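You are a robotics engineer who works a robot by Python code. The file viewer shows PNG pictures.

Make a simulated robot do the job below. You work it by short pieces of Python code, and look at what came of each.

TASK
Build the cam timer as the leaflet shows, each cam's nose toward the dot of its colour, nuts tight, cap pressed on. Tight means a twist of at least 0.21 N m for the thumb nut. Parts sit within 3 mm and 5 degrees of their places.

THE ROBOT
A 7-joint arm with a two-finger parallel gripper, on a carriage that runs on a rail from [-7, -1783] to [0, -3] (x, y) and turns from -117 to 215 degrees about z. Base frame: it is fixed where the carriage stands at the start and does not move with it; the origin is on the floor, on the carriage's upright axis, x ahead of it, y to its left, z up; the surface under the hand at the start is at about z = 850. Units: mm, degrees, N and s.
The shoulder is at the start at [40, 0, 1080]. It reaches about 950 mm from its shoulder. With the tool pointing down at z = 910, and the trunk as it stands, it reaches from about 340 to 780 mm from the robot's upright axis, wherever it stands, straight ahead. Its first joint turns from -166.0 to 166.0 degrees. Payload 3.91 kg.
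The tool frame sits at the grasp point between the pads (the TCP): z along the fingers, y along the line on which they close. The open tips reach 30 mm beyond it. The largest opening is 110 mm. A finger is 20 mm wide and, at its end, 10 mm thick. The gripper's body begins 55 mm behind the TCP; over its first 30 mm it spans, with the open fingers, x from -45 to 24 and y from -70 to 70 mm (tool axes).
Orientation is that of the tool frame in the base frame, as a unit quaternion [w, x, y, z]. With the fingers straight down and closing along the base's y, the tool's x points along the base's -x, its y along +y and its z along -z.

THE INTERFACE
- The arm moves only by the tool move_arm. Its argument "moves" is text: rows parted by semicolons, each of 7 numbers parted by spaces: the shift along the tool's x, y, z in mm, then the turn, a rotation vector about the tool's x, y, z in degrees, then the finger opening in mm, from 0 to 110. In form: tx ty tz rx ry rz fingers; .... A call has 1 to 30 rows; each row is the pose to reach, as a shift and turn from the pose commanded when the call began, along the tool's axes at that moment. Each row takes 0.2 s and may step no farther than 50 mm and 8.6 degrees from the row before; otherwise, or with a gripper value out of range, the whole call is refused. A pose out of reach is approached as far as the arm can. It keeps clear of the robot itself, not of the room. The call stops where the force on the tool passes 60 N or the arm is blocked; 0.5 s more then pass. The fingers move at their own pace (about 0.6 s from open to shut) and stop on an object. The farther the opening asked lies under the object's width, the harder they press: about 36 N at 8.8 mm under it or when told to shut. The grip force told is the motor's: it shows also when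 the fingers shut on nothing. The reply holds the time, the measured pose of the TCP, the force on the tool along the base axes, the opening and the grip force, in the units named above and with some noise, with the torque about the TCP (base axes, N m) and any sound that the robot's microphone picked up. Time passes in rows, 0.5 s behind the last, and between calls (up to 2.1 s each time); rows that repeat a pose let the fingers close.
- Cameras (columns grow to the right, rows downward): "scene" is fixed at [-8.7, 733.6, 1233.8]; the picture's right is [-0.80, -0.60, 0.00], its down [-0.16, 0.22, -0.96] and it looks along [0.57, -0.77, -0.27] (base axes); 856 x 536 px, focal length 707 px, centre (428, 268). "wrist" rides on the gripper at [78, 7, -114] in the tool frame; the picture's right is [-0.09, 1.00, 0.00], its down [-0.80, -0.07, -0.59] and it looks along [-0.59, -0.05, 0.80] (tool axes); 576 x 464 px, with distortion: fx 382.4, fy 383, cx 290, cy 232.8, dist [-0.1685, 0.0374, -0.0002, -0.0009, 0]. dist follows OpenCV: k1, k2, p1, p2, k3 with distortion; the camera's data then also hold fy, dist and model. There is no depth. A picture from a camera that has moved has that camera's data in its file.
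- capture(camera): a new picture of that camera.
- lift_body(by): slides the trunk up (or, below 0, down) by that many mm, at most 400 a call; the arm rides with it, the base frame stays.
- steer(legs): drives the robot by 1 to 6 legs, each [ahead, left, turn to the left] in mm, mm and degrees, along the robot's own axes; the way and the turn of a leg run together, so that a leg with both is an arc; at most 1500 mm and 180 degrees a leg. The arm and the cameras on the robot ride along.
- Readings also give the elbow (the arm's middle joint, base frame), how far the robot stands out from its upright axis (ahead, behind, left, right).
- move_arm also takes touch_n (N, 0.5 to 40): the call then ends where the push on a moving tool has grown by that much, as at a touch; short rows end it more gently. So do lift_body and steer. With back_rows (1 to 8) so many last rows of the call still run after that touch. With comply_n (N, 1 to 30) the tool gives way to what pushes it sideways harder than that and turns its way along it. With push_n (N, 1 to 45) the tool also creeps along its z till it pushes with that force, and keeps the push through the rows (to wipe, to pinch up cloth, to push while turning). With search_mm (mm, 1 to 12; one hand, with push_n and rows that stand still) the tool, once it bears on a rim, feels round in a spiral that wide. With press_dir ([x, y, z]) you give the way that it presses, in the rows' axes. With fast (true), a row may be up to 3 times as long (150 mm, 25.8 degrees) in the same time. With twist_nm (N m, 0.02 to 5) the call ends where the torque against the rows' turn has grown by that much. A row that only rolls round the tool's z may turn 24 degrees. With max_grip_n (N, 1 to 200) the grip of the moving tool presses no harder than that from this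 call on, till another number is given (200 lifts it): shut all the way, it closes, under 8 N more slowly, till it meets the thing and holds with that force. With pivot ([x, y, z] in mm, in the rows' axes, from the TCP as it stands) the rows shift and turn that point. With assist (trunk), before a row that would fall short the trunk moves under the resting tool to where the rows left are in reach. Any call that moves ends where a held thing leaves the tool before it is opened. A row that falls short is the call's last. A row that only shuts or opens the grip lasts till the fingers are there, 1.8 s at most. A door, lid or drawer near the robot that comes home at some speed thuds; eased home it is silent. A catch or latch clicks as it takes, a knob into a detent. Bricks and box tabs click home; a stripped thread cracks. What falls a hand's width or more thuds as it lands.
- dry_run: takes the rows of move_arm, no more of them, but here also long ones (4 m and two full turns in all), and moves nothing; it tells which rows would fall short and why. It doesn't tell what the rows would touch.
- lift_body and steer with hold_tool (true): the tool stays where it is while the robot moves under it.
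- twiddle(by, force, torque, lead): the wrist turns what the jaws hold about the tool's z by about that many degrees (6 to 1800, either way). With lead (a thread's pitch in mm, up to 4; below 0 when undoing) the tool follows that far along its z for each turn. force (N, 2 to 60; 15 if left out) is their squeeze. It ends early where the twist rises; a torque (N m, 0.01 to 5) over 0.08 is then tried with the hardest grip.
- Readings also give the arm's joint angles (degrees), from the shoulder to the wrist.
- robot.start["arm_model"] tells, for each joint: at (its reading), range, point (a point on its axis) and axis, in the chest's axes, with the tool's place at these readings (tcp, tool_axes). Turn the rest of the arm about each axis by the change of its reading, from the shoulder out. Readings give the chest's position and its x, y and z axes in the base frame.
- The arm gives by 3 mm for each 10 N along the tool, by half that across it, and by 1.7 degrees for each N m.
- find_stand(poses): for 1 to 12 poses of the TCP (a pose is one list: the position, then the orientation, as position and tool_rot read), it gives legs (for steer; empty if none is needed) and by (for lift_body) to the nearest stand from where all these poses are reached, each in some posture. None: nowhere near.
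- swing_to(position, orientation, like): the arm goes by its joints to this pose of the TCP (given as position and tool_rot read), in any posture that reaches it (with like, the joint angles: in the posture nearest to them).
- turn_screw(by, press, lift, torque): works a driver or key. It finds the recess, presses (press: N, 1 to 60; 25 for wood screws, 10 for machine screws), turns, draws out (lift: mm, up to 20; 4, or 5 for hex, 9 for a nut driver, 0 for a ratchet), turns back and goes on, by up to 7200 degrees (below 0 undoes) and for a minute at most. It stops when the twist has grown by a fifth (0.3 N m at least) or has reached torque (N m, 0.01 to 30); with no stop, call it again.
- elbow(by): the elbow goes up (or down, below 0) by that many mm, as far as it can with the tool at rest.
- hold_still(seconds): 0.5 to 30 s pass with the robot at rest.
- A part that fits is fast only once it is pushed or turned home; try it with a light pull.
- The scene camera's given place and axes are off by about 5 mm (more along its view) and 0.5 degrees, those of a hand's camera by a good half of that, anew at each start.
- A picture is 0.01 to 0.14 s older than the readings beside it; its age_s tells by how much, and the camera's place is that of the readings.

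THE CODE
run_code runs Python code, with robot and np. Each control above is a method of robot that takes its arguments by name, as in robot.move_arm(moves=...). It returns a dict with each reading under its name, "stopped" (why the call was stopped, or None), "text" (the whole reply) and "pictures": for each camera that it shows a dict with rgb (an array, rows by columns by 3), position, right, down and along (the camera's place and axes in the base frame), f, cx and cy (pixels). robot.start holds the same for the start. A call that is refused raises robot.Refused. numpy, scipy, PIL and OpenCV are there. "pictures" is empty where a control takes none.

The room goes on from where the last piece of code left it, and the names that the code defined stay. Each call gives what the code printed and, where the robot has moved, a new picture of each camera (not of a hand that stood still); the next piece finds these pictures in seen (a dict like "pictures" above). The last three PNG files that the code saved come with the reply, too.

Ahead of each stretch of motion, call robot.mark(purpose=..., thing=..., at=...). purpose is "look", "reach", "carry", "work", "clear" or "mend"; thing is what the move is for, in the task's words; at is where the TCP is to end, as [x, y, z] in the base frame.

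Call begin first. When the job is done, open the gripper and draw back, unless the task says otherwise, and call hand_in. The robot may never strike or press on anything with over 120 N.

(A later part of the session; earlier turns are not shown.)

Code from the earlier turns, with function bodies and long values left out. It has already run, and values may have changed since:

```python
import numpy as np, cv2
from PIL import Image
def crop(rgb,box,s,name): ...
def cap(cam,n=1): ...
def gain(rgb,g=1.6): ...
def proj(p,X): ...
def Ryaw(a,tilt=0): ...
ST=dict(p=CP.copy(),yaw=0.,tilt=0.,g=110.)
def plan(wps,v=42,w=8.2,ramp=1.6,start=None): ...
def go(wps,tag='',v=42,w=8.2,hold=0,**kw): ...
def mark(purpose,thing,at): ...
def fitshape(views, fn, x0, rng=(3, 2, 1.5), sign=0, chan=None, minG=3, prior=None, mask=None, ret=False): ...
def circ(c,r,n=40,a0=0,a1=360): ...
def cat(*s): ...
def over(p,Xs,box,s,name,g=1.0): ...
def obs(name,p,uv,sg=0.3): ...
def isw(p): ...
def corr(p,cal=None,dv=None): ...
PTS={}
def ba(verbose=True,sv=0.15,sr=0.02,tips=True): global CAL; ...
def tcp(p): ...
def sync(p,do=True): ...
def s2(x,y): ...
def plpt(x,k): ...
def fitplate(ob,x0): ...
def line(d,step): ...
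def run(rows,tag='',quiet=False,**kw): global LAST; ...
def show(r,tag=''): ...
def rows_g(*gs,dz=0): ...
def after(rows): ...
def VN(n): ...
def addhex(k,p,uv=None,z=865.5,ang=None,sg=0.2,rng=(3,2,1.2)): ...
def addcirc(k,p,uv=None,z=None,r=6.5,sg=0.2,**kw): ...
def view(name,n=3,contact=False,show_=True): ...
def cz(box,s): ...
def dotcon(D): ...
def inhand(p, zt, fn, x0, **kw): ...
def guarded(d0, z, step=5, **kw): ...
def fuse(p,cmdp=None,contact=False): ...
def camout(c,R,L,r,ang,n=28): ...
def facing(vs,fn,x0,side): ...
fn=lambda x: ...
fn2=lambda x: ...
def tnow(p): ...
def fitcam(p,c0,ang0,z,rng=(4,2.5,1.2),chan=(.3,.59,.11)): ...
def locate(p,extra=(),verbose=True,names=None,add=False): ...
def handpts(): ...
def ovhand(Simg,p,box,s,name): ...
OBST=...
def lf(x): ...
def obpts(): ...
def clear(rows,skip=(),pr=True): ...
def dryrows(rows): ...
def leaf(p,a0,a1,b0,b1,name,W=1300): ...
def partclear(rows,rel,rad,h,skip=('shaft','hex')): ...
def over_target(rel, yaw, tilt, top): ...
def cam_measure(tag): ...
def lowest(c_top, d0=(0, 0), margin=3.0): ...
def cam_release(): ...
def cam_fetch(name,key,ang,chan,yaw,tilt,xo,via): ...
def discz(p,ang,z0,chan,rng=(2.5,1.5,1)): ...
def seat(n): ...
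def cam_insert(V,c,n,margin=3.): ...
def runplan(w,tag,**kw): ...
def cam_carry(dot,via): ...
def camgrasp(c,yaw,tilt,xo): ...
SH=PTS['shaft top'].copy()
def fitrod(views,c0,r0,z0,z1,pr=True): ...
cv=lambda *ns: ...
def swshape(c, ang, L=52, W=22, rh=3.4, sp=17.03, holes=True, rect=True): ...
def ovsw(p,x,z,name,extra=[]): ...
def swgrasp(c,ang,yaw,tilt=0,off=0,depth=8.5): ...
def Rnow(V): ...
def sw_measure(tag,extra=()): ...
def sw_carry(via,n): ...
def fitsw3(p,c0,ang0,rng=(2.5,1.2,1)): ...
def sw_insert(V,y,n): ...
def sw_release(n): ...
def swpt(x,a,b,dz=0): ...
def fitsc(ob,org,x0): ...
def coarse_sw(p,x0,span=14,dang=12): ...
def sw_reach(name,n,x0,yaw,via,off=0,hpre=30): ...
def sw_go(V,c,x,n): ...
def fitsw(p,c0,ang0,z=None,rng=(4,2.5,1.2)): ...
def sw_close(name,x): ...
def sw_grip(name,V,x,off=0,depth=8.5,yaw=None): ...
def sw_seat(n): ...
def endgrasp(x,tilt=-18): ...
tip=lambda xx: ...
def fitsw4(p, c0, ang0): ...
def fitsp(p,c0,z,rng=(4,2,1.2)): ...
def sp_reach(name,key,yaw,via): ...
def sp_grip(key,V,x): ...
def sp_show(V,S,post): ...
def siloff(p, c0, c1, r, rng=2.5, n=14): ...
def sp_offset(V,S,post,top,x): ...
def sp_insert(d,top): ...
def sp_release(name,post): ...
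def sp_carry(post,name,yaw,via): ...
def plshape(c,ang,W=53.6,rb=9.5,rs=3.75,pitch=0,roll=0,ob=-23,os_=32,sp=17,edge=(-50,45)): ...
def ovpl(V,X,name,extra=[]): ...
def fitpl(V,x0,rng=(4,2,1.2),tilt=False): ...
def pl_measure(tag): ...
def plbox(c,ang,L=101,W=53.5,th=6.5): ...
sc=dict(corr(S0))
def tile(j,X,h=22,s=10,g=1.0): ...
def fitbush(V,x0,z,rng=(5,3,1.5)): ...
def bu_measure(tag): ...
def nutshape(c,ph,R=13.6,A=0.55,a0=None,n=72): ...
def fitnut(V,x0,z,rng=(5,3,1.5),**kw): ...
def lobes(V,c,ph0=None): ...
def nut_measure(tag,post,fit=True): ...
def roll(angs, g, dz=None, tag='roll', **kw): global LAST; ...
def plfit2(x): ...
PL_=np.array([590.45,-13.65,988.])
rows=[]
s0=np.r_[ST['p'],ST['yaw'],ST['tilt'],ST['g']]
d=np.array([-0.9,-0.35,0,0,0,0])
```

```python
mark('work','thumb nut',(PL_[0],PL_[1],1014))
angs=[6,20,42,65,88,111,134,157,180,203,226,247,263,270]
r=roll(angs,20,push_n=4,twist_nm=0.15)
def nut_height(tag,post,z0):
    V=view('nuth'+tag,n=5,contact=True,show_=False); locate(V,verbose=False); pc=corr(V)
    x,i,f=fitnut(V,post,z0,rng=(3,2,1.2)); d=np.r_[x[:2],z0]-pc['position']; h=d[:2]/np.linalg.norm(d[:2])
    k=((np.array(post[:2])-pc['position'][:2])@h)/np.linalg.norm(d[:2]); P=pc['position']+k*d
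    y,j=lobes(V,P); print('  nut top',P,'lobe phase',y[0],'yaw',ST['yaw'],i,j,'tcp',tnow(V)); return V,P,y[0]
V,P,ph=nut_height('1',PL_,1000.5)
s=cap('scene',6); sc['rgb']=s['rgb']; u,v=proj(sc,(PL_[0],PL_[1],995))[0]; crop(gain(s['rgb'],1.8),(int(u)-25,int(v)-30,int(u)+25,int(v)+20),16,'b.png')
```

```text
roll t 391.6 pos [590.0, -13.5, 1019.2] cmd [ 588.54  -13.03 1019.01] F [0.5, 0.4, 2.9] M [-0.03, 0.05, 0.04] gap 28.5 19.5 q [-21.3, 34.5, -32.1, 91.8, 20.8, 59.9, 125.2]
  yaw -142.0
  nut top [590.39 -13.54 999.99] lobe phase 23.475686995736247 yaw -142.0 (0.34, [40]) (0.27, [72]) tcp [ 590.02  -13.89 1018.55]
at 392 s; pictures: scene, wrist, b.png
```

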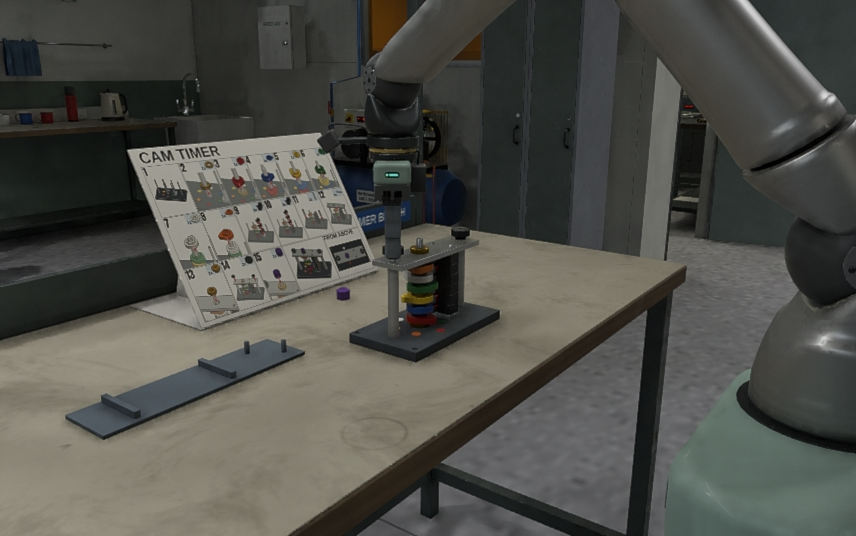

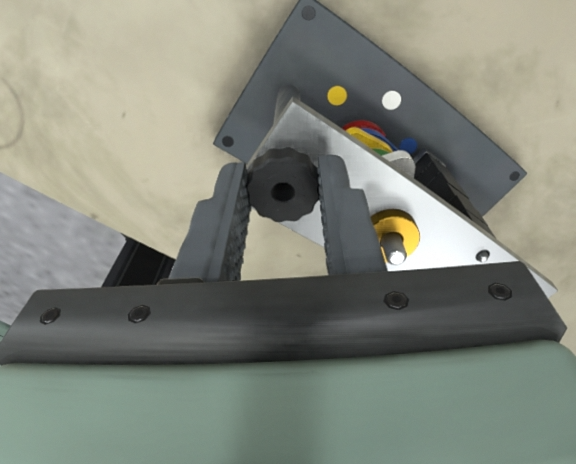

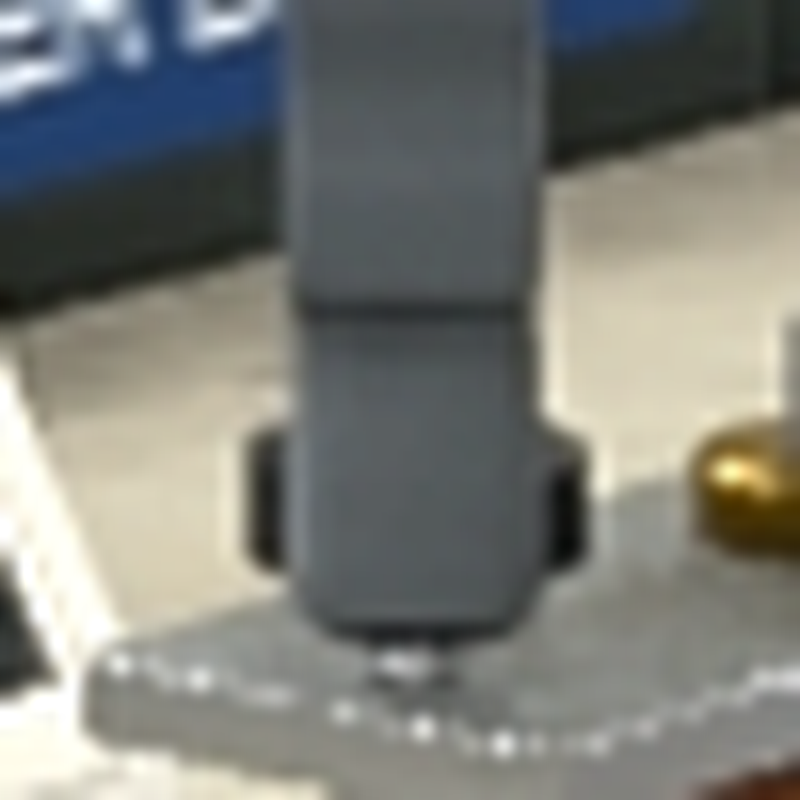

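```python
FW=np.array([8,26,49.5,73,96.5,120,143.5,167,190.5,214,237.5,259,270.])
def stroke(k,post,z0):
    r=roll([0]+list(-FW)+[-270],[38]*14+[20],tag='back',max_grip_n=12)
    if r['stopped']: return None
    r=roll(FW,20,dz=FW/360*1.15,tag='turn',twist_nm=0.1)
    V,P,ph=nut_height(str(k),post,z0)
    return None if r['stopped'] else P
P=stroke(2,PL_,999)
if P is not None and P[2]>997.5: P=stroke(3,PL_,998)
s=cap('scene',6); sc['rgb']=s['rgb']; u,v=proj(sc,(PL_[0],PL_[1],995))[0]; crop(gain(s['rgb'],1.8),(int(u)-25,int(v)-30,int(u)+25,int(v)+20),16,'b.png')
```

```text
back t 396.2 pos [589.2, -14.5, 1017.9] cmd [ 588.54  -13.03 1019.01] F [-2.0, 1.7, 0.5] M [0.04, 0.01, -0.01] gap 28.9 10.5 q [21.1, 33.8, 28.1, 91.8, -17.4, 59.1, -116.0]
  yaw 128.0
turn t 399.3 pos [590.2, -15.2, 1017.2] cmd [ 588.54  -13.03 1018.15] F [0.0, -0.4, 0.3] M [0.0, -0.02, 0.05] gap 28.9 9.9 q [-21.2, 34.7, -31.9, 91.9, 20.7, 59.7, 125.2]
  yaw -142.0
  nut top [590.41 -13.57 998.8 ] lobe phase 22.580323590802156 yaw -142.0 (0.38, [40]) (0.24, [71]) tcp [ 590.08  -14.07 1016.32]
back t 403.7 pos [590.7, -15.6, 1016.8] cmd [ 588.54  -13.03 1018.15] F [0.3, 0.2, 0.6] M [-0.05, 0.0, 0.01] gap 28.9 10.4 q [21.2, 34.0, 28.2, 91.7, -17.7, 59.2, -115.8]
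  yaw 128.0
turn t 406.7 pos [590.3, -12.2, 1014.9] cmd [ 588.54  -13.03 1017.29] F [0.7, 3.1, 0.1] M [0.0, 0.02, 0.05] gap 28.9 10.1 q [-21.0, 34.7, -31.7, 91.9, 21.0, 59.6, 125.3]
  yaw -142.0
  nut top [590.34 -13.45 998.38] lobe phase 21.971424822533457 yaw -142.0 (0.21, [40]) (0.22, [70]) tcp [ 590.22  -13.44 1015.12]
at 407 s; pictures: scene, wrist, b.png
```

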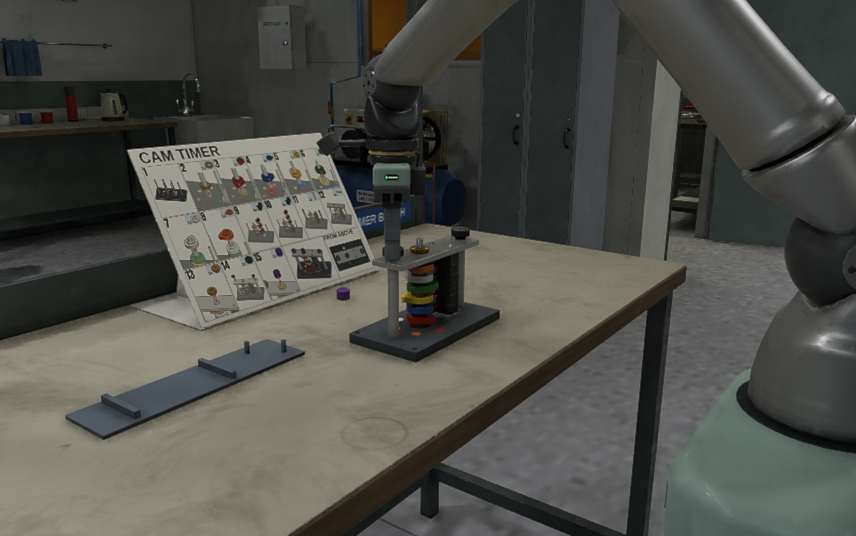

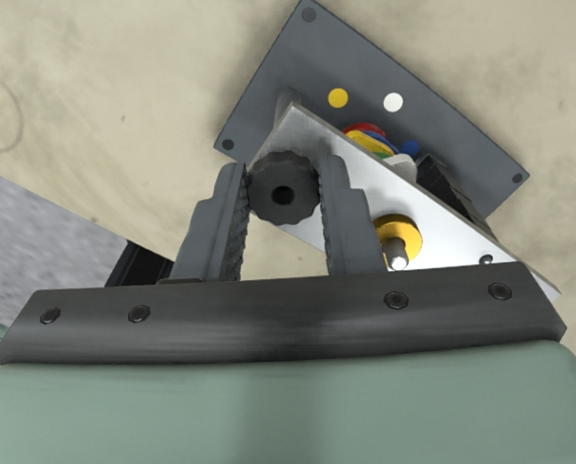

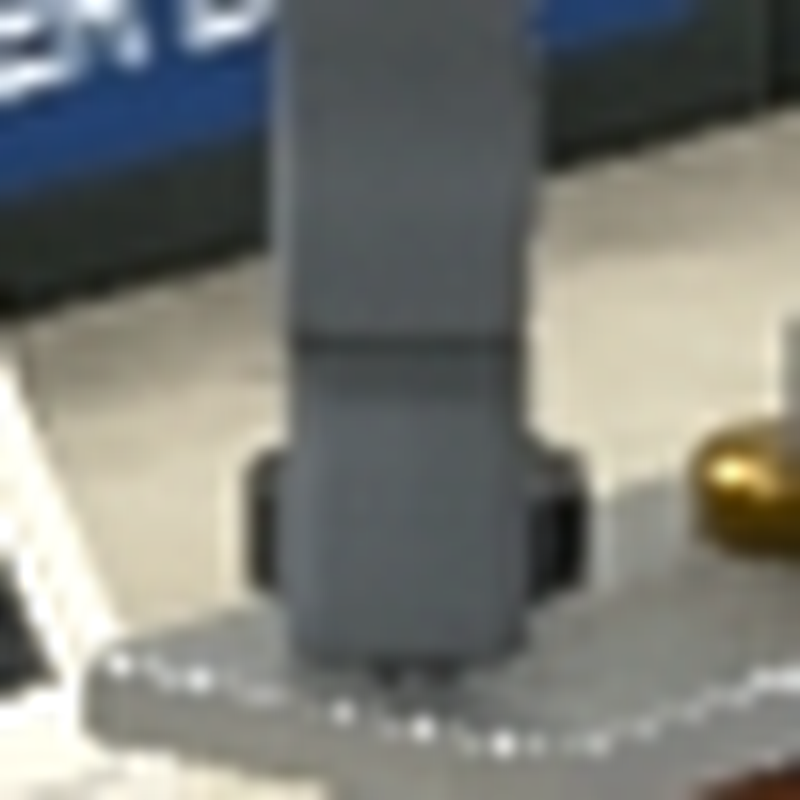

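```python
def stroke(k,post,z0,up=0):
    n=len(FW)+2
    r=roll([0]+list(-FW)+[-270],[38]*14+[20],dz=-up*np.minimum(np.arange(n)/6,1),tag='back',max_grip_n=12)
    if r['stopped']: return None
    r=roll(FW,20,dz=FW/360*1.15,tag='turn',twist_nm=0.1)
    V,P,ph=nut_height(str(k),post,z0)
    return None if r['stopped'] else P
P=stroke(4,PL_,997.4,up=1.5)
s=cap('scene',6); sc['rgb']=s['rgb']; u,v=proj(sc,(PL_[0],PL_[1],995))[0]; crop(gain(s['rgb'],1.8),(int(u)-25,int(v)-30,int(u)+25,int(v)+20),16,'b.png')
```

```text
back t 411.2 pos [589.6, -14.4, 1017.3] cmd [ 588.54  -13.03 1018.79] F [0.5, 0.4, 0.3] M [-0.01, -0.03, 0.01] gap 28.9 10.2 q [21.2, 33.9, 28.3, 91.7, -17.7, 59.3, -115.9]
  yaw 128.0
turn t 414.2 pos [590.2, -13.1, 1016.2] cmd [ 588.54  -13.03 1017.92] F [-2.5, 1.6, 1.9] M [-0.02, -0.02, 0.0] gap 28.9 10.5 q [-21.0, 34.8, -31.7, 91.7, 20.8, 59.8, 125.5]
  yaw -142.0
  nut top [590.34 -13.46 996.84] lobe phase 22.74197862536108 yaw -142.0 (0.36, [40]) (0.29, [69]) tcp [ 590.19  -13.72 1015.79]
at 414 s; pictures: scene, wrist, b.png
```

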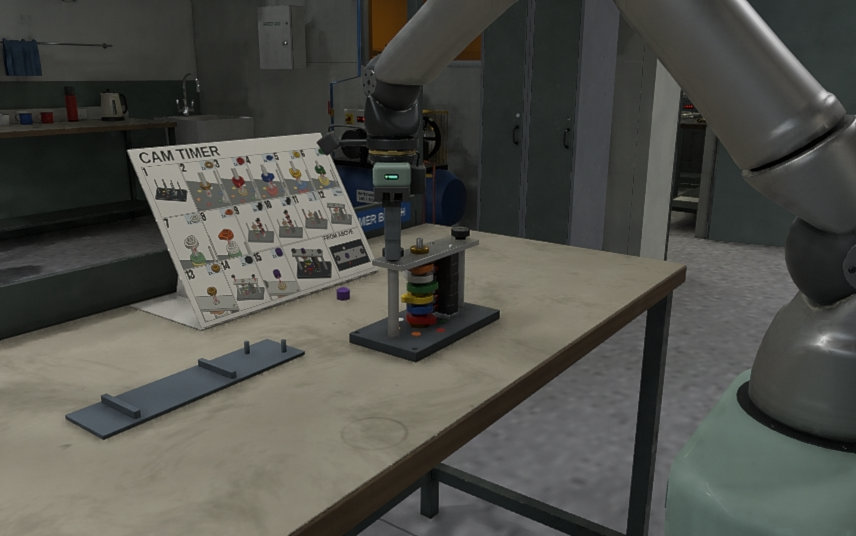

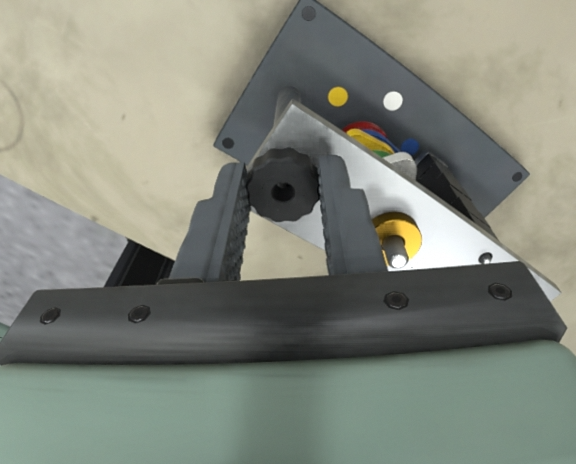

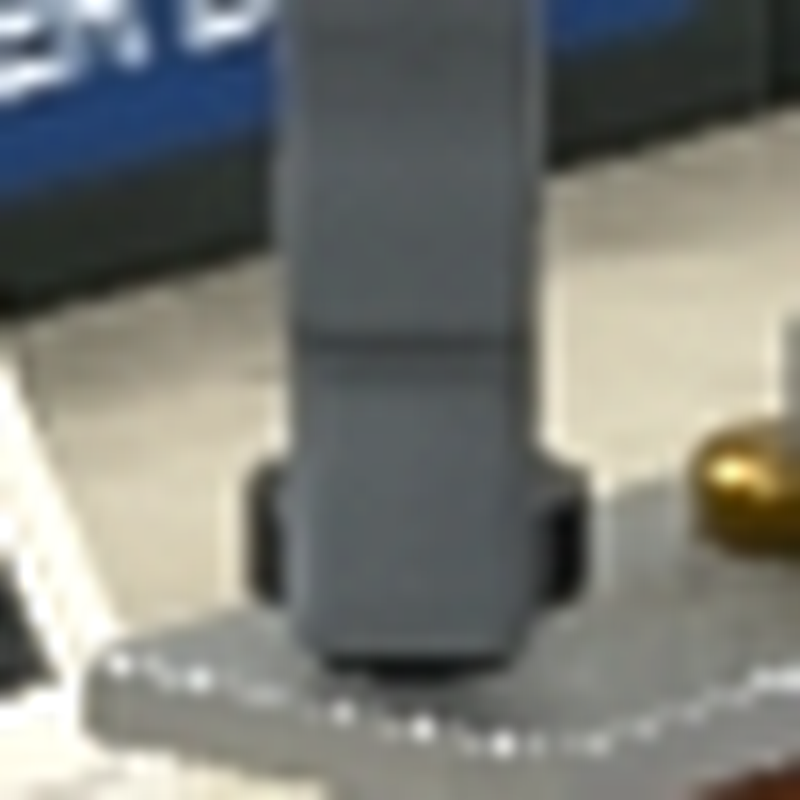

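```python
angs=np.r_[0,-np.array([8,26,49.5,73,96.5,120,143.5,167,190.5,214,232,240.])]
r=roll(angs,38,tag='wind back',max_grip_n=200)
r=robot.twiddle(by=1080,force=15,torque=0.3,lead=1.25); LAST=r
print(r['text'])
t,R=tcp(cap('wrist')); yw=np.degrees(np.arctan2(-R[1,0],-R[0,0])); print(t,yw)
s=cap('scene',6); sc['rgb']=s['rgb']; u,v=proj(sc,(PL_[0],PL_[1],995))[0]; crop(gain(s['rgb'],1.8),(int(u)-25,int(v)-30,int(u)+25,int(v)+20),16,'b.png')
```

```text
wind back t 417.5 pos [590.3, -14.1, 1016.7] cmd [ 588.54  -13.03 1017.92] F [0.9, 0.0, -0.5] M [0.0, 0.01, 0.0] gap 37.9 0.0 q [16.8, 33.0, 21.8, 91.6, -13.4, 58.6, -89.4]
  yaw 98.0
time: 455.3
position: [590.8, -13.8, 1015.0]
tool_rot: [-0.003, 0.742, 0.671, 0.002]
force: [0.4, 1.0, -0.5]
mean force: [0.07, -0.04, -0.1]
wrist_torque: [0.01, -0.02, -0.02]
finger_gap: 45.4
gripper_force: 0.1
joint angles: [-13.6, 32.6, -20.7, 92.1, 13.6, 57.8, 84.2]
elbow: [272.7, 39.9, 1380.2]
trunk travel left (down, up): [-525.0, 65.0]
robot x, y, heading: [1.5, -3.3, -0.2]
stands out: [649.0, 209.0, 244.0, 1992.0]
chest position: [0.2, -2.1, 1079.9]
chest axes: [[1.0, -0.0032, 0.0], [0.0032, 1.0, 0.0], [0.0, 0.0, 1.0]]
fingers rolled: 551.0
strokes: 5
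stopped: the twist at the wrist rose to the torque asked for
[ 590.11  -14.18 1015.  ] -95.75752093343763
at 455 s; pictures: scene, wrist, b.png
```

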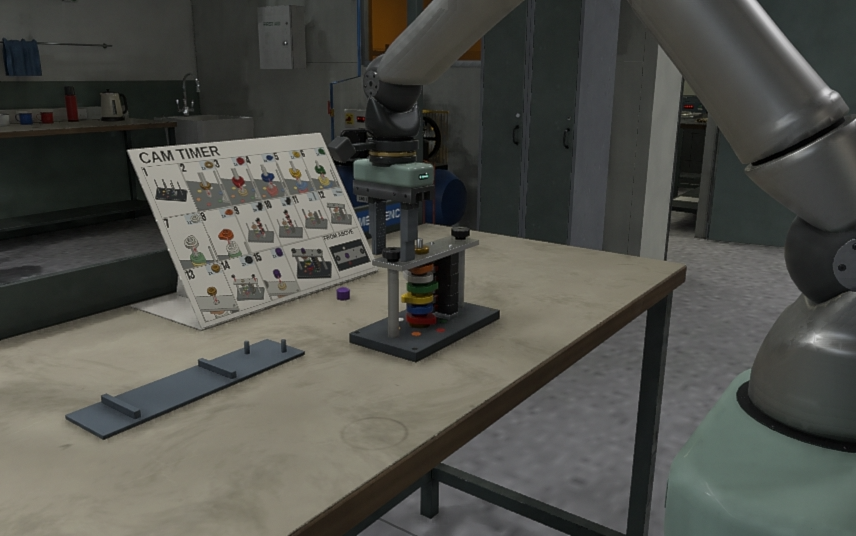

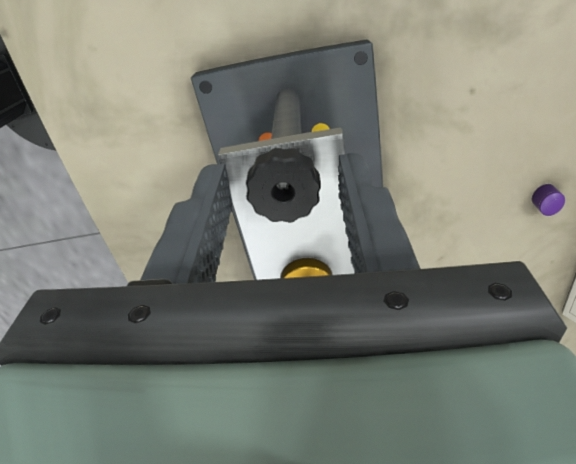

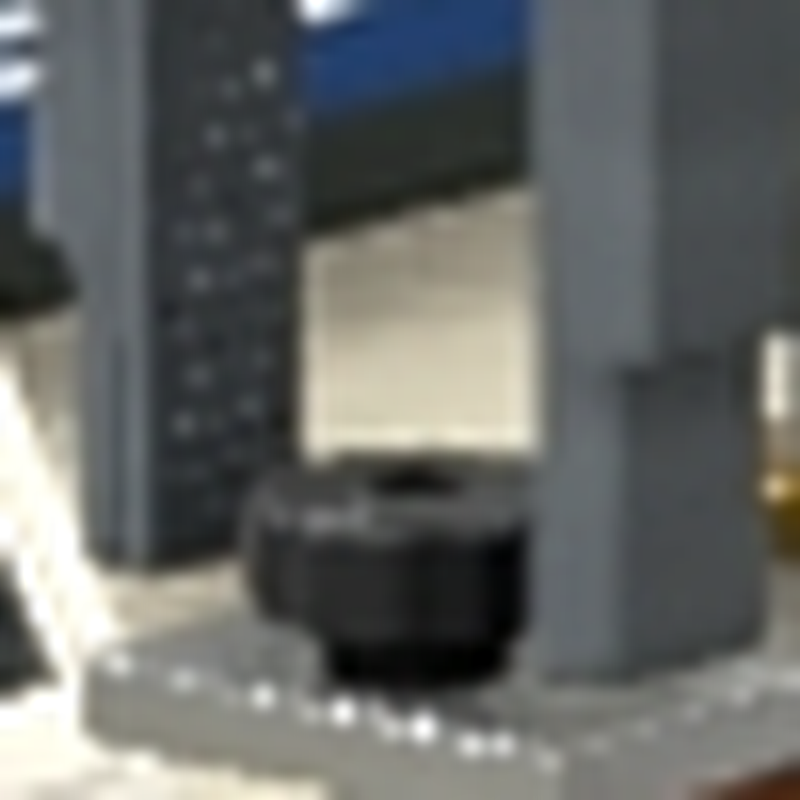

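```python
ST['yaw']=-95.8; ST['p'][2]=1016.0; ST['g']=45
V,P,ph=nut_height('f',PL_,995.5)
OBST['nutL']=(np.array([PL_[0],PL_[1],995.5]),15.2)
CP=PTS['cap'].copy()
def capshape(V,c,r=10,h=16.5,rt=None,ch=0.7):
    # c = centre of the top; silhouette seen from V
    pc=corr(V) if 'st' in V else V; d=np.array(c[:2])-pc['position'][:2]; a=np.degrees(np.arctan2(d[1],d[0]))
    return cat(circ((c[0],c[1],c[2]-ch),r-0.1,30,a-85,a+85),circ((c[0],c[1],c[2]-h+0.3),r,30,a+180-85,a+180+85))
vs=[VN(n) for n in('nut1_over','nut1_low','top_over','bush_over','n1_tight','nuthf')]
tiles=[]
for Vv in vs:
    pc=corr(Vv); x,i=fitshape([pc],lambda x:capshape(Vv,(x[0],x[1],CP[2]),x[2],x[3]),[CP[0],CP[1],10,16.5],rng=(3,2,1.2)); print(Vv['name'],x,i)
    u,v=proj(pc,CP-(0,0,8))[0]; u=int(np.clip(u,25,550)); over(pc,[(capshape(Vv,(x[0],x[1],CP[2]),x[2],x[3])[0],(0,255,0))],(u-25,int(v)-25,u+25,int(v)+25),8,'t.png'); tiles.append(np.array(Image.open('t.png')))
Image.fromarray(np.vstack([np.hstack(tiles[:3]),np.hstack(tiles[3:])])).save('a.png')
OBST.pop('cap',None)
for tilt in(-10,-12,-14):
    yaw=-9.5; R=Ryaw(yaw,tilt); T=np.r_[CP[:2]+1.2*np.array([np.cos(np.radians(yaw)),np.sin(np.radians(yaw))]),854.5]; G=T-30*R[:,2]
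    wps=[dict(z=1054,r=20),dict(p=(G[0]-45,G[1]+22,1030),yaw=-30,tilt=tilt*.8,r=70),dict(p=G+(0,0,30),yaw=yaw,tilt=tilt,g=36),dict(p=G)]
    rows=plan(wps); print(tilt,G,len(rows),dryrows(rows)); clear(rows[1:])
```

```text
nut top [590.25 -13.6  995.94] lobe phase 1.4329370378787338 yaw -95.8 (0.31, [40]) (0.29, [72]) tcp [ 590.25  -13.97 1014.68]
nut1_over [ 802.22 -137.92   11.84   16.68] (0.06, [41])
nut1_low [ 802.12 -137.98   11.84   16.84] (0.05, [36])
top_over [ 802.58 -137.78   11.98   16.41] (0.04, [60])
bush_over [ 802.16 -137.63   11.82   16.47] (0.06, [54])
n1_tight [ 802.25 -137.98   11.74   16.73] (0.06, [36])
nuthf [ 802.71 -137.86   11.91   16.43] (0.04, [60])
-10 [ 796.38 -136.09  884.04] 14 every row is in reach
  clearance {'shaft': (25.2, 'f2', 1), 'postL': (32.1, 'f2', 0), 'pl0': (37.1, 'f2', 2), 'pl1': (35.8, 'f2', 2), 'pl2': (35.7, 'f2', 2), 'pl3': (38.4, 'f2', 2), 'bush': (31.8, 'f2', 1), 'nutL': (23.0, 'f2', 1)}
-12 [ 795.36 -135.92  883.84] 14 every row is in reach
  clearance {'shaft': (25.1, 'f2', 1), 'postL': (32.0, 'f2', 0), 'pl0': (37.0, 'f2', 2), 'pl1': (35.7, 'f2', 2), 'pl2': (35.6, 'f2', 2), 'pl3': (38.3, 'f2', 2), 'bush': (31.9, 'f2', 2), 'nutL': (23.0, 'f2', 1)}
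-14 [ 794.36 -135.75  883.61] 14 every row is in reach
  clearance {'shaft': (25.0, 'f2', 1), 'postL': (32.0, 'f2', 0), 'pl0': (36.9, 'f2', 2), 'pl1': (35.6, 'f2', 2), 'pl2': (35.4, 'f2', 2), 'pl3': (38.3, 'f2', 2), 'bush': (31.9, 'f2', 2), 'nutL': (22.9, 'f2', 1)}
at 455 s; pictures: scene, wrist, t.png, a.png
```

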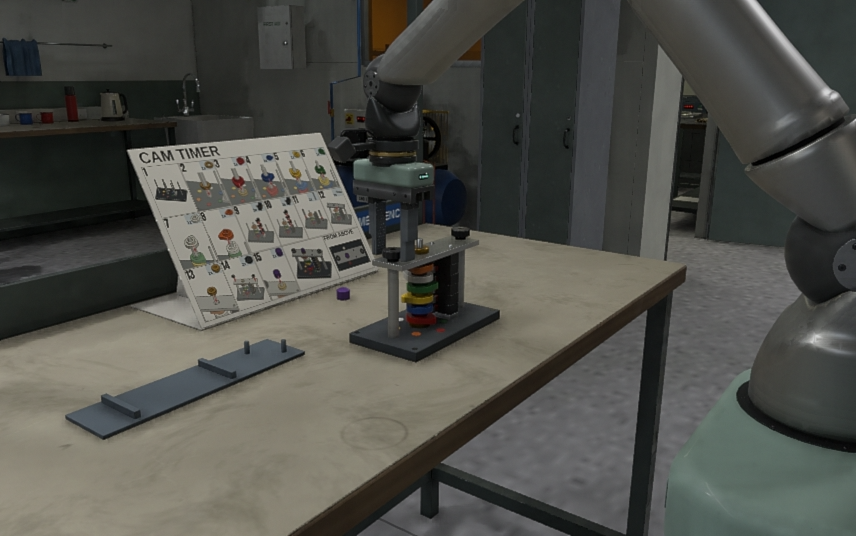

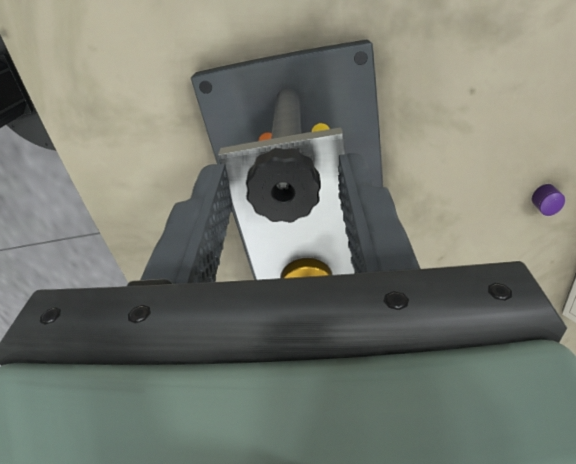

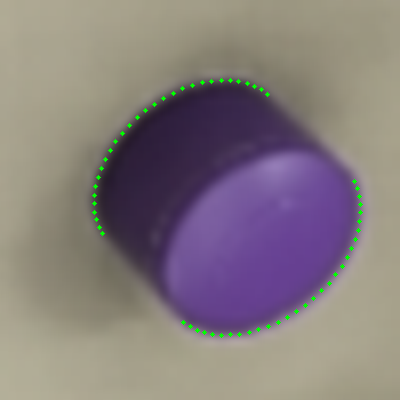

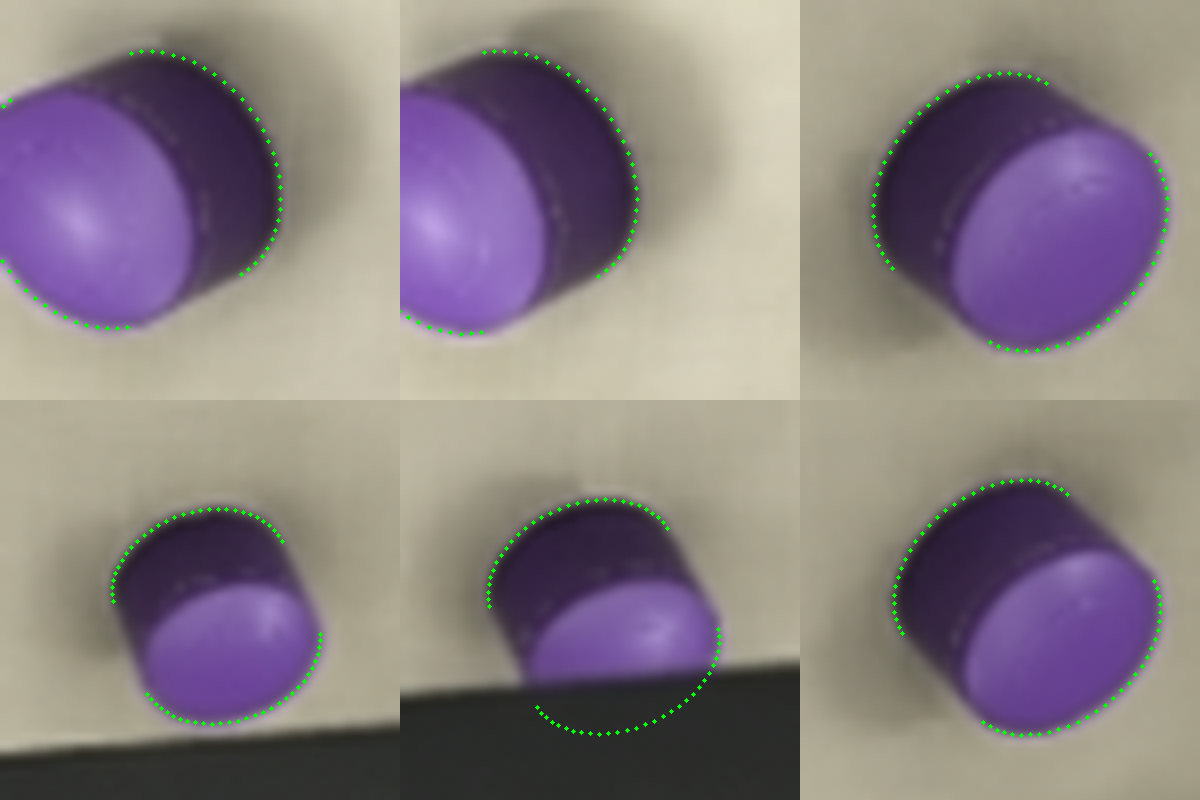

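```python
CP=np.array([802.35,-137.85,866.66]); yaw=-9.5; tilt=-12; R=Ryaw(yaw,tilt); U=np.array([np.cos(np.radians(yaw)),np.sin(np.radians(yaw)),0])
T=np.r_[CP[:2],854.3]+1.2*U; G=T-30*R[:,2]
wps=[dict(z=1054,r=20),dict(p=(G[0]-45,G[1]+22,1030),yaw=-30,tilt=tilt*.8,r=70),dict(p=G+(-1.5,0,28),yaw=yaw,tilt=tilt,g=40)]
rows=plan(wps); print(G,len(rows),dryrows(np.vstack([rows,np.r_[G,yaw,tilt,40]]))); clear(rows[1:])
mark('reach','cap',G)
r=run(rows,'to cap'); print(r['elbow'])
V=view('cap_pre',n=5); locate(V); pc=corr(V)
def fitcap(V,c,rng=(4,2,1.2),free=True):
    f=lambda x:capshape(V,(x[0],x[1],c[2]),x[2],x[3])
    x,i=fitshape([corr(V)],f,[c[0],c[1],11.9,16.5],rng=rng,prior=[0,0,0,0 if free else 5]); return x,i,f
x,i,f=fitcap(V,CP); print(x,i,tnow(V))
u,v=proj(pc,CP)[0]; over(pc,[(f(x)[0],(0,255,0))],(int(u)-80,int(v)-70,int(u)+80,int(v)+60),7,'a.png',1.2)
```

```text
[ 797.38 -137.02  883.64] 14 every row is in reach
  clearance {'shaft': (25.4, 'f2', 2), 'postL': (32.1, 'f2', 0), 'pl0': (37.2, 'f2', 2), 'pl1': (35.9, 'f2', 3), 'pl2': (35.6, 'f2', 2), 'pl3': (38.4, 'f2', 2), 'bush': (32.0, 'f2', 2), 'nutL': (23.1, 'f2', 1)}
to cap t 458.8 pos [797.4, -137.1, 909.7] cmd [ 795.88 -137.02  911.64] F [0.4, -1.0, -0.1] M [-0.02, -0.03, 0.01] gap 40.3 0.0 q [9.6, 70.9, -1.7, 34.5, 2.3, 62.7, -1.4]
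[406.5, -63.4, 1170.2]
  view cap_pre tcp [ 797.84 -137.72  910.22] cam-cmd [ 3.28 -1.64 -1.55] read-cmd [ 1.52 -0.08 -1.94] rot [ 0.42 -0.04 -0.06]
  no landmarks
[ 801.76 -137.98   12.02   16.38] (0.06, [60]) [ 797.84 -137.72  910.22]
at 459 s; pictures: scene, wrist, a.png
```

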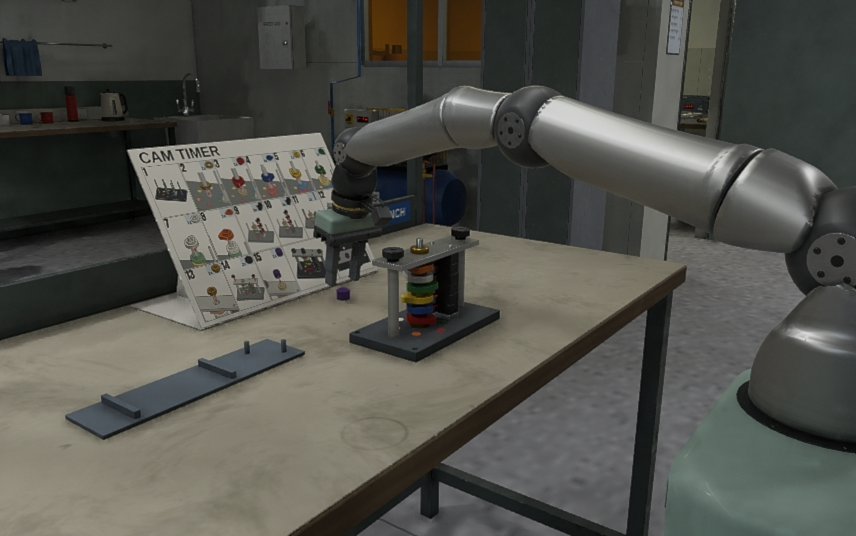

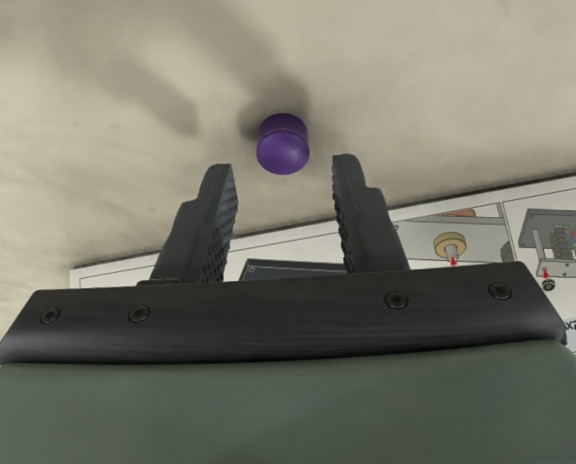

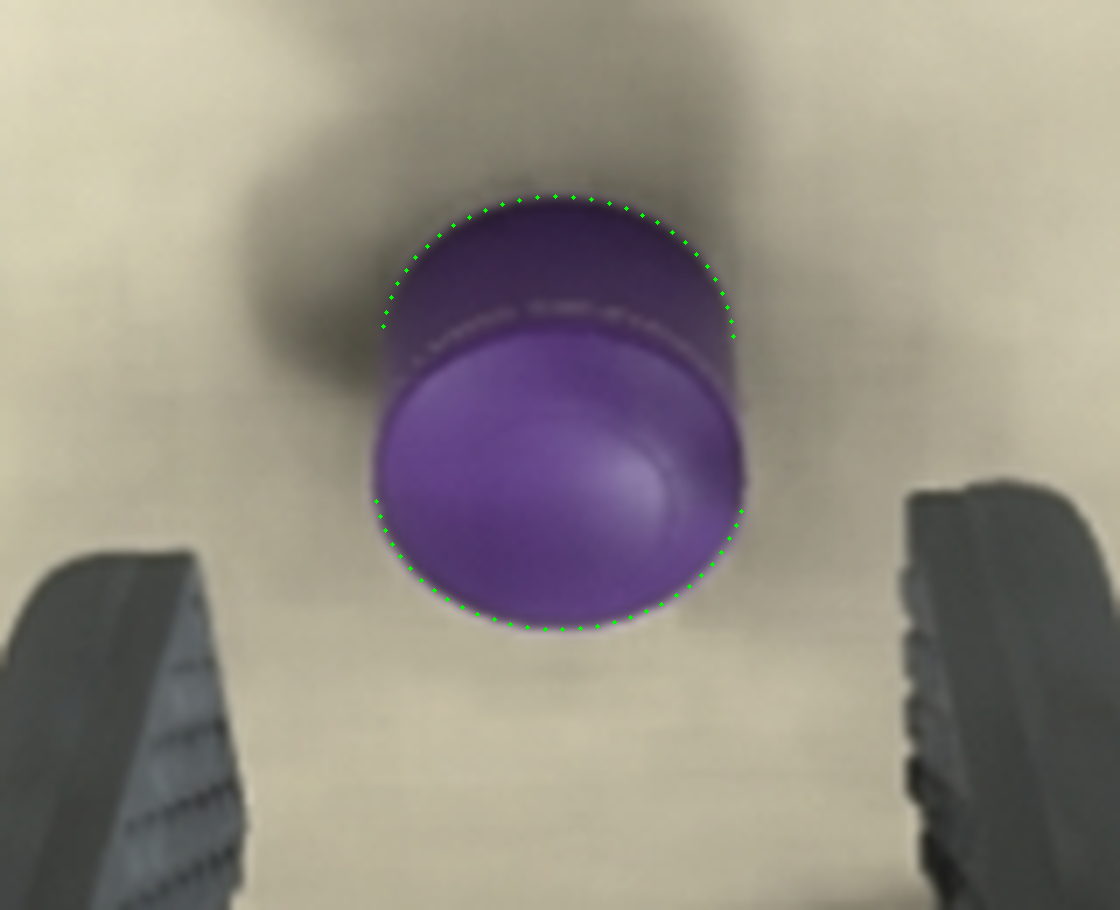

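```python
T=np.r_[x[:2],855.0]+1.2*U; G=T-30*R[:,2]; e=G-tnow(V); print(e); tgt=ST['p']+e
r=go([dict(p=tgt+(0,0,12),r=6),dict(p=tgt,g=33)],'down',v=12)
V=view('cap_at',n=5); x,i,f=fitcap(V,np.r_[x[:2],CP[2]]); print(x,i); tip=tnow(V)+30*V['R'][:,2]; print('tip',tip,'tip-cap',tip[:2]-x[:2])
pc=corr(V); u,v=proj(pc,CP)[0]; over(pc,[(f(x)[0],(0,255,0))],(int(u)-80,int(v)-70,int(u)+80,int(v)+60),7,'a.png',1.2)
s=cap('scene',6); u,v=proj(sc,CP)[0]; crop(gain(s['rgb'],1.6),(int(u)-30,int(v)-25,int(u)+30,int(v)+25),14,'b.png')
```

```text
[ -1.05   0.57 -25.87]
down t 460.4 pos [796.1, -136.8, 882.6] cmd [ 794.83 -136.45  885.77] F [0.9, -0.2, -1.5] M [-0.01, 0.04, 0.0] gap 33.6 0.1 q [9.5, 72.0, -1.7, 36.5, 2.3, 59.8, -1.4]
  view cap_at tcp [ 796.26 -136.86  883.47] cam-cmd [ 2.22 -0.66 -2.48] read-cmd [ 1.27 -0.35 -3.17] rot [ 0.34  0.09 -0.  ]
[ 802.52 -138.53   12.12   16.2 ] (0.05, [58])
tip [ 802.36 -137.71  854.11] tip-cap [-0.16  0.82]
at 460 s; pictures: scene, wrist, a.png, b.png
```

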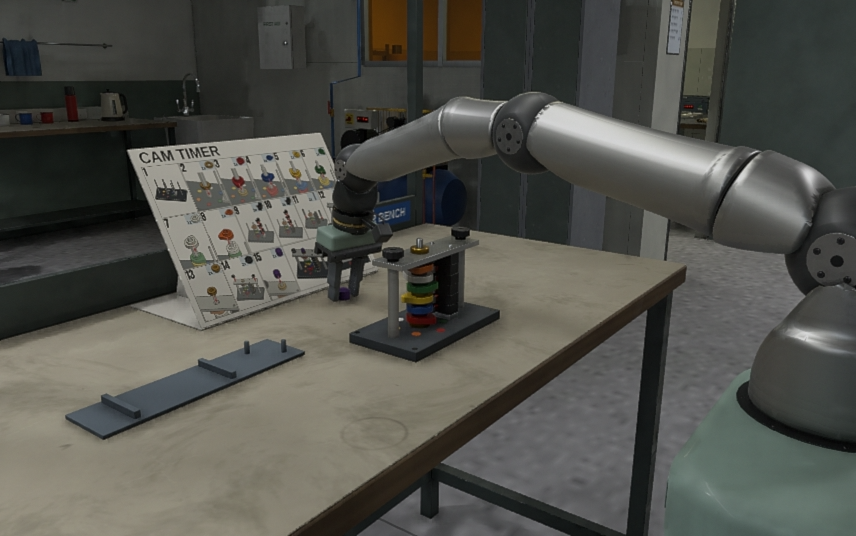

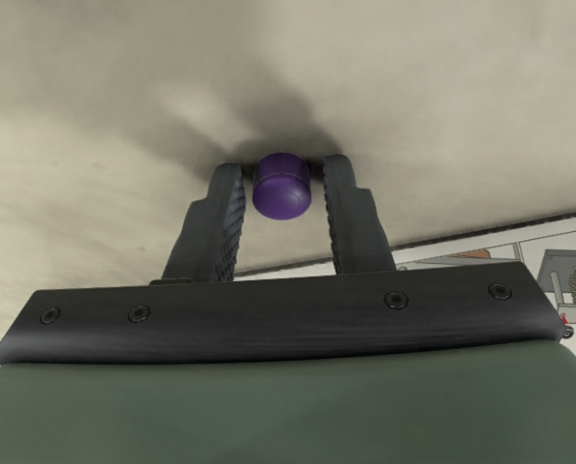

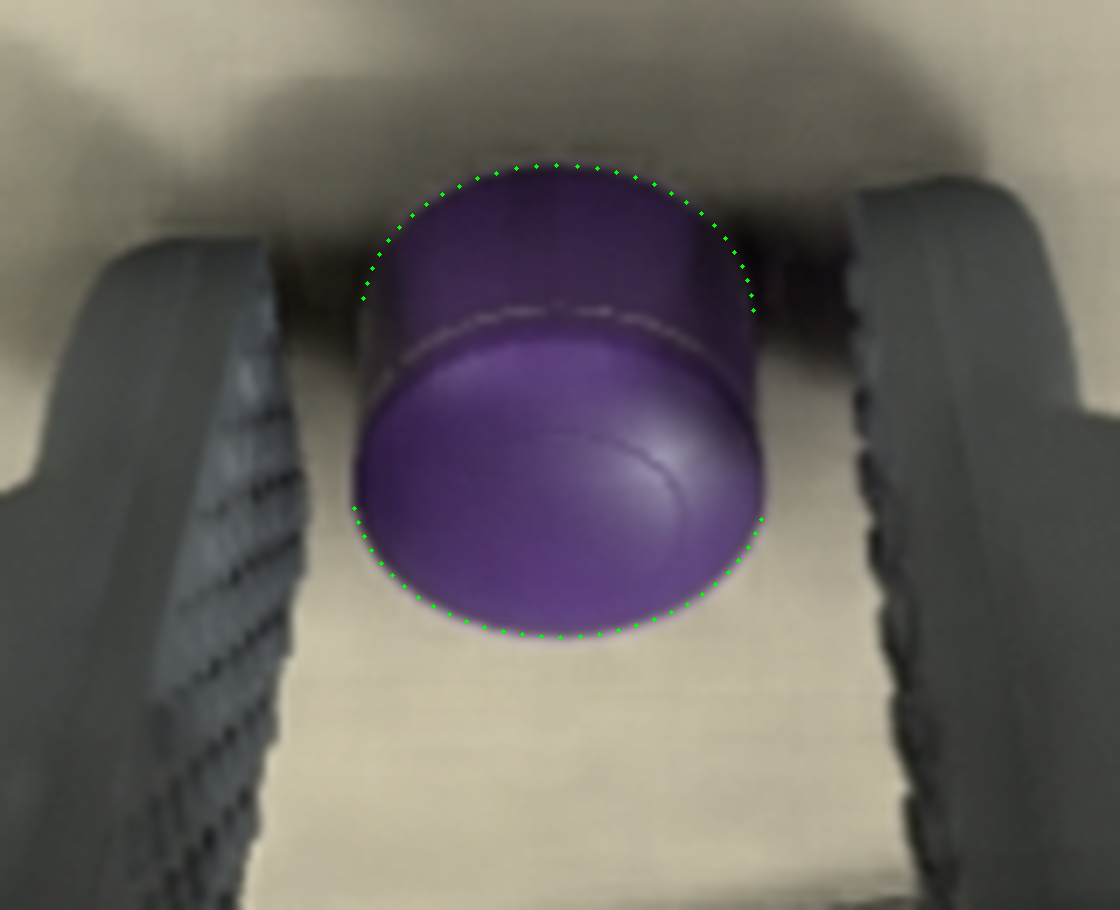

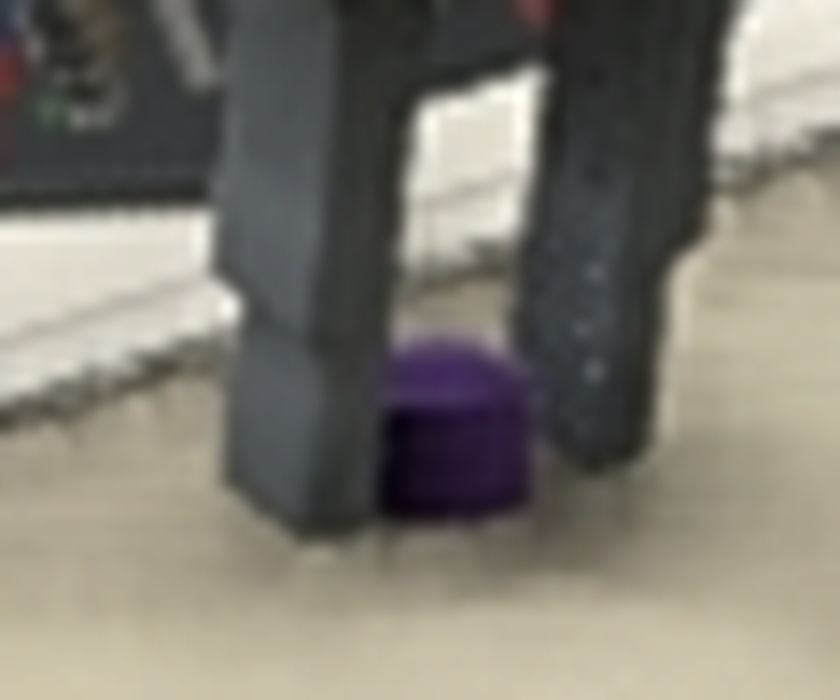

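```python
r=go([dict(d=(0.3,-0.4,0.3),g=13)],'grip',max_grip_n=34,hold=1)
V=view('cap_grip',n=5); x,i,f=fitcap(V,np.r_[x[:2],CP[2]]); print(x,i)
CA=dict(rel=V['R'].T@(np.r_[x[:2],CP[2]]-V['tcp']),axis=V['R'].T@np.array([0,0,1.]),x=x); print(CA)
pc=corr(V); u,v=proj(pc,CP)[0]; over(pc,[(f(x)[0],(0,255,0))],(int(u)-80,int(v)-70,int(u)+80,int(v)+60),7,'a.png',1.2)
yaw=-9.5; hov=over_target(CA['rel'],yaw,-12,SH+(0,0,16.5+6)); print(hov)
wps=[dict(z=945,r=30),dict(p=(735,-118,1056),r=60),dict(p=hov+(0,0,17),yaw=yaw,r=12),dict(p=hov)]
rows=plan(wps); clear(rows); partclear(rows,CA['rel'],12,16.5,skip=()); print(np.round(rows,1), dryrows(rows))
```

```text
grip t 461.6 pos [796.9, -136.2, 882.4] cmd [ 795.13 -136.85  886.07] F [0.1, 0.4, -1.1] M [-0.02, 0.0, -0.01] gap 22.8 33.9 q [9.6, 72.3, -1.7, 35.9, 2.3, 60.1, -1.4]
  view cap_grip tcp [ 796.75 -136.6   883.22] cam-cmd [ 2.19 -0.05 -3.31] read-cmd [ 1.77  0.65 -3.67] rot [ 0.4   0.16 -0.06]
[ 803.13 -137.53   12.06   16.36] (0.07, [59])
{'rel': array([-2.93,  0.04, 17.53]), 'axis': array([-0.2 ,  0.01, -0.98]), 'x': array([ 803.13, -137.53,   12.06,   16.36])}
[ 583.46  -74.59 1038.49]
  clearance {'shaft': (9.5, 'f1', 8), 'hex': (38.5, 'f1', 8), 'stack': (37.5, 'f1', 8), 'pl0': (29.3, 'f1', 8), 'pl1': (28.6, 'f1', 8), 'pl2': (29.1, 'f1', 8), 'pl3': (29.8, 'f2', 8), 'pl4': (30.5, 'f2', 8), 'pl5': (32.9, 'f2', 8), 'bush': (21.2, 'f1', 8), 'nutL': (31.7, 'f1', 8)}
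  part clearance {'shaft': 6.0, 'hex': 36.5, 'stack': 35.5, 'pl0': 29.4, 'pl1': 27.0, 'pl2': 27.0, 'pl3': 27.0, 'pl4': 27.0, 'pl5': 31.0, 'bush': 18.5, 'nutL': 36.2}
[[ 795.1 -136.8  898.9   -9.5  -12.    13. ]
 [ 793.5 -136.3  935.2   -9.5  -12.    13. ]
 [ 779.8 -132.   973.4   -9.5  -12.    13. ]
 [ 760.3 -125.9 1009.    -9.5  -12.    13. ]
 [ 733.8 -117.9 1038.8   -9.5  -12.    13. ]
 [ 697.6 -107.3 1054.1   -9.5  -12.    13. ]
 [ 658.2  -96.  1055.7   -9.5  -12.    13. ]
 [ 618.8  -84.7 1055.6   -9.5  -12.    13. ]
 [ 585.2  -75.1 1051.    -9.5  -12.    13. ]
 [ 583.5  -74.6 1038.5   -9.5  -12.    13. ]] every row is in reach
at 462 s; pictures: scene, wrist, a.png
```

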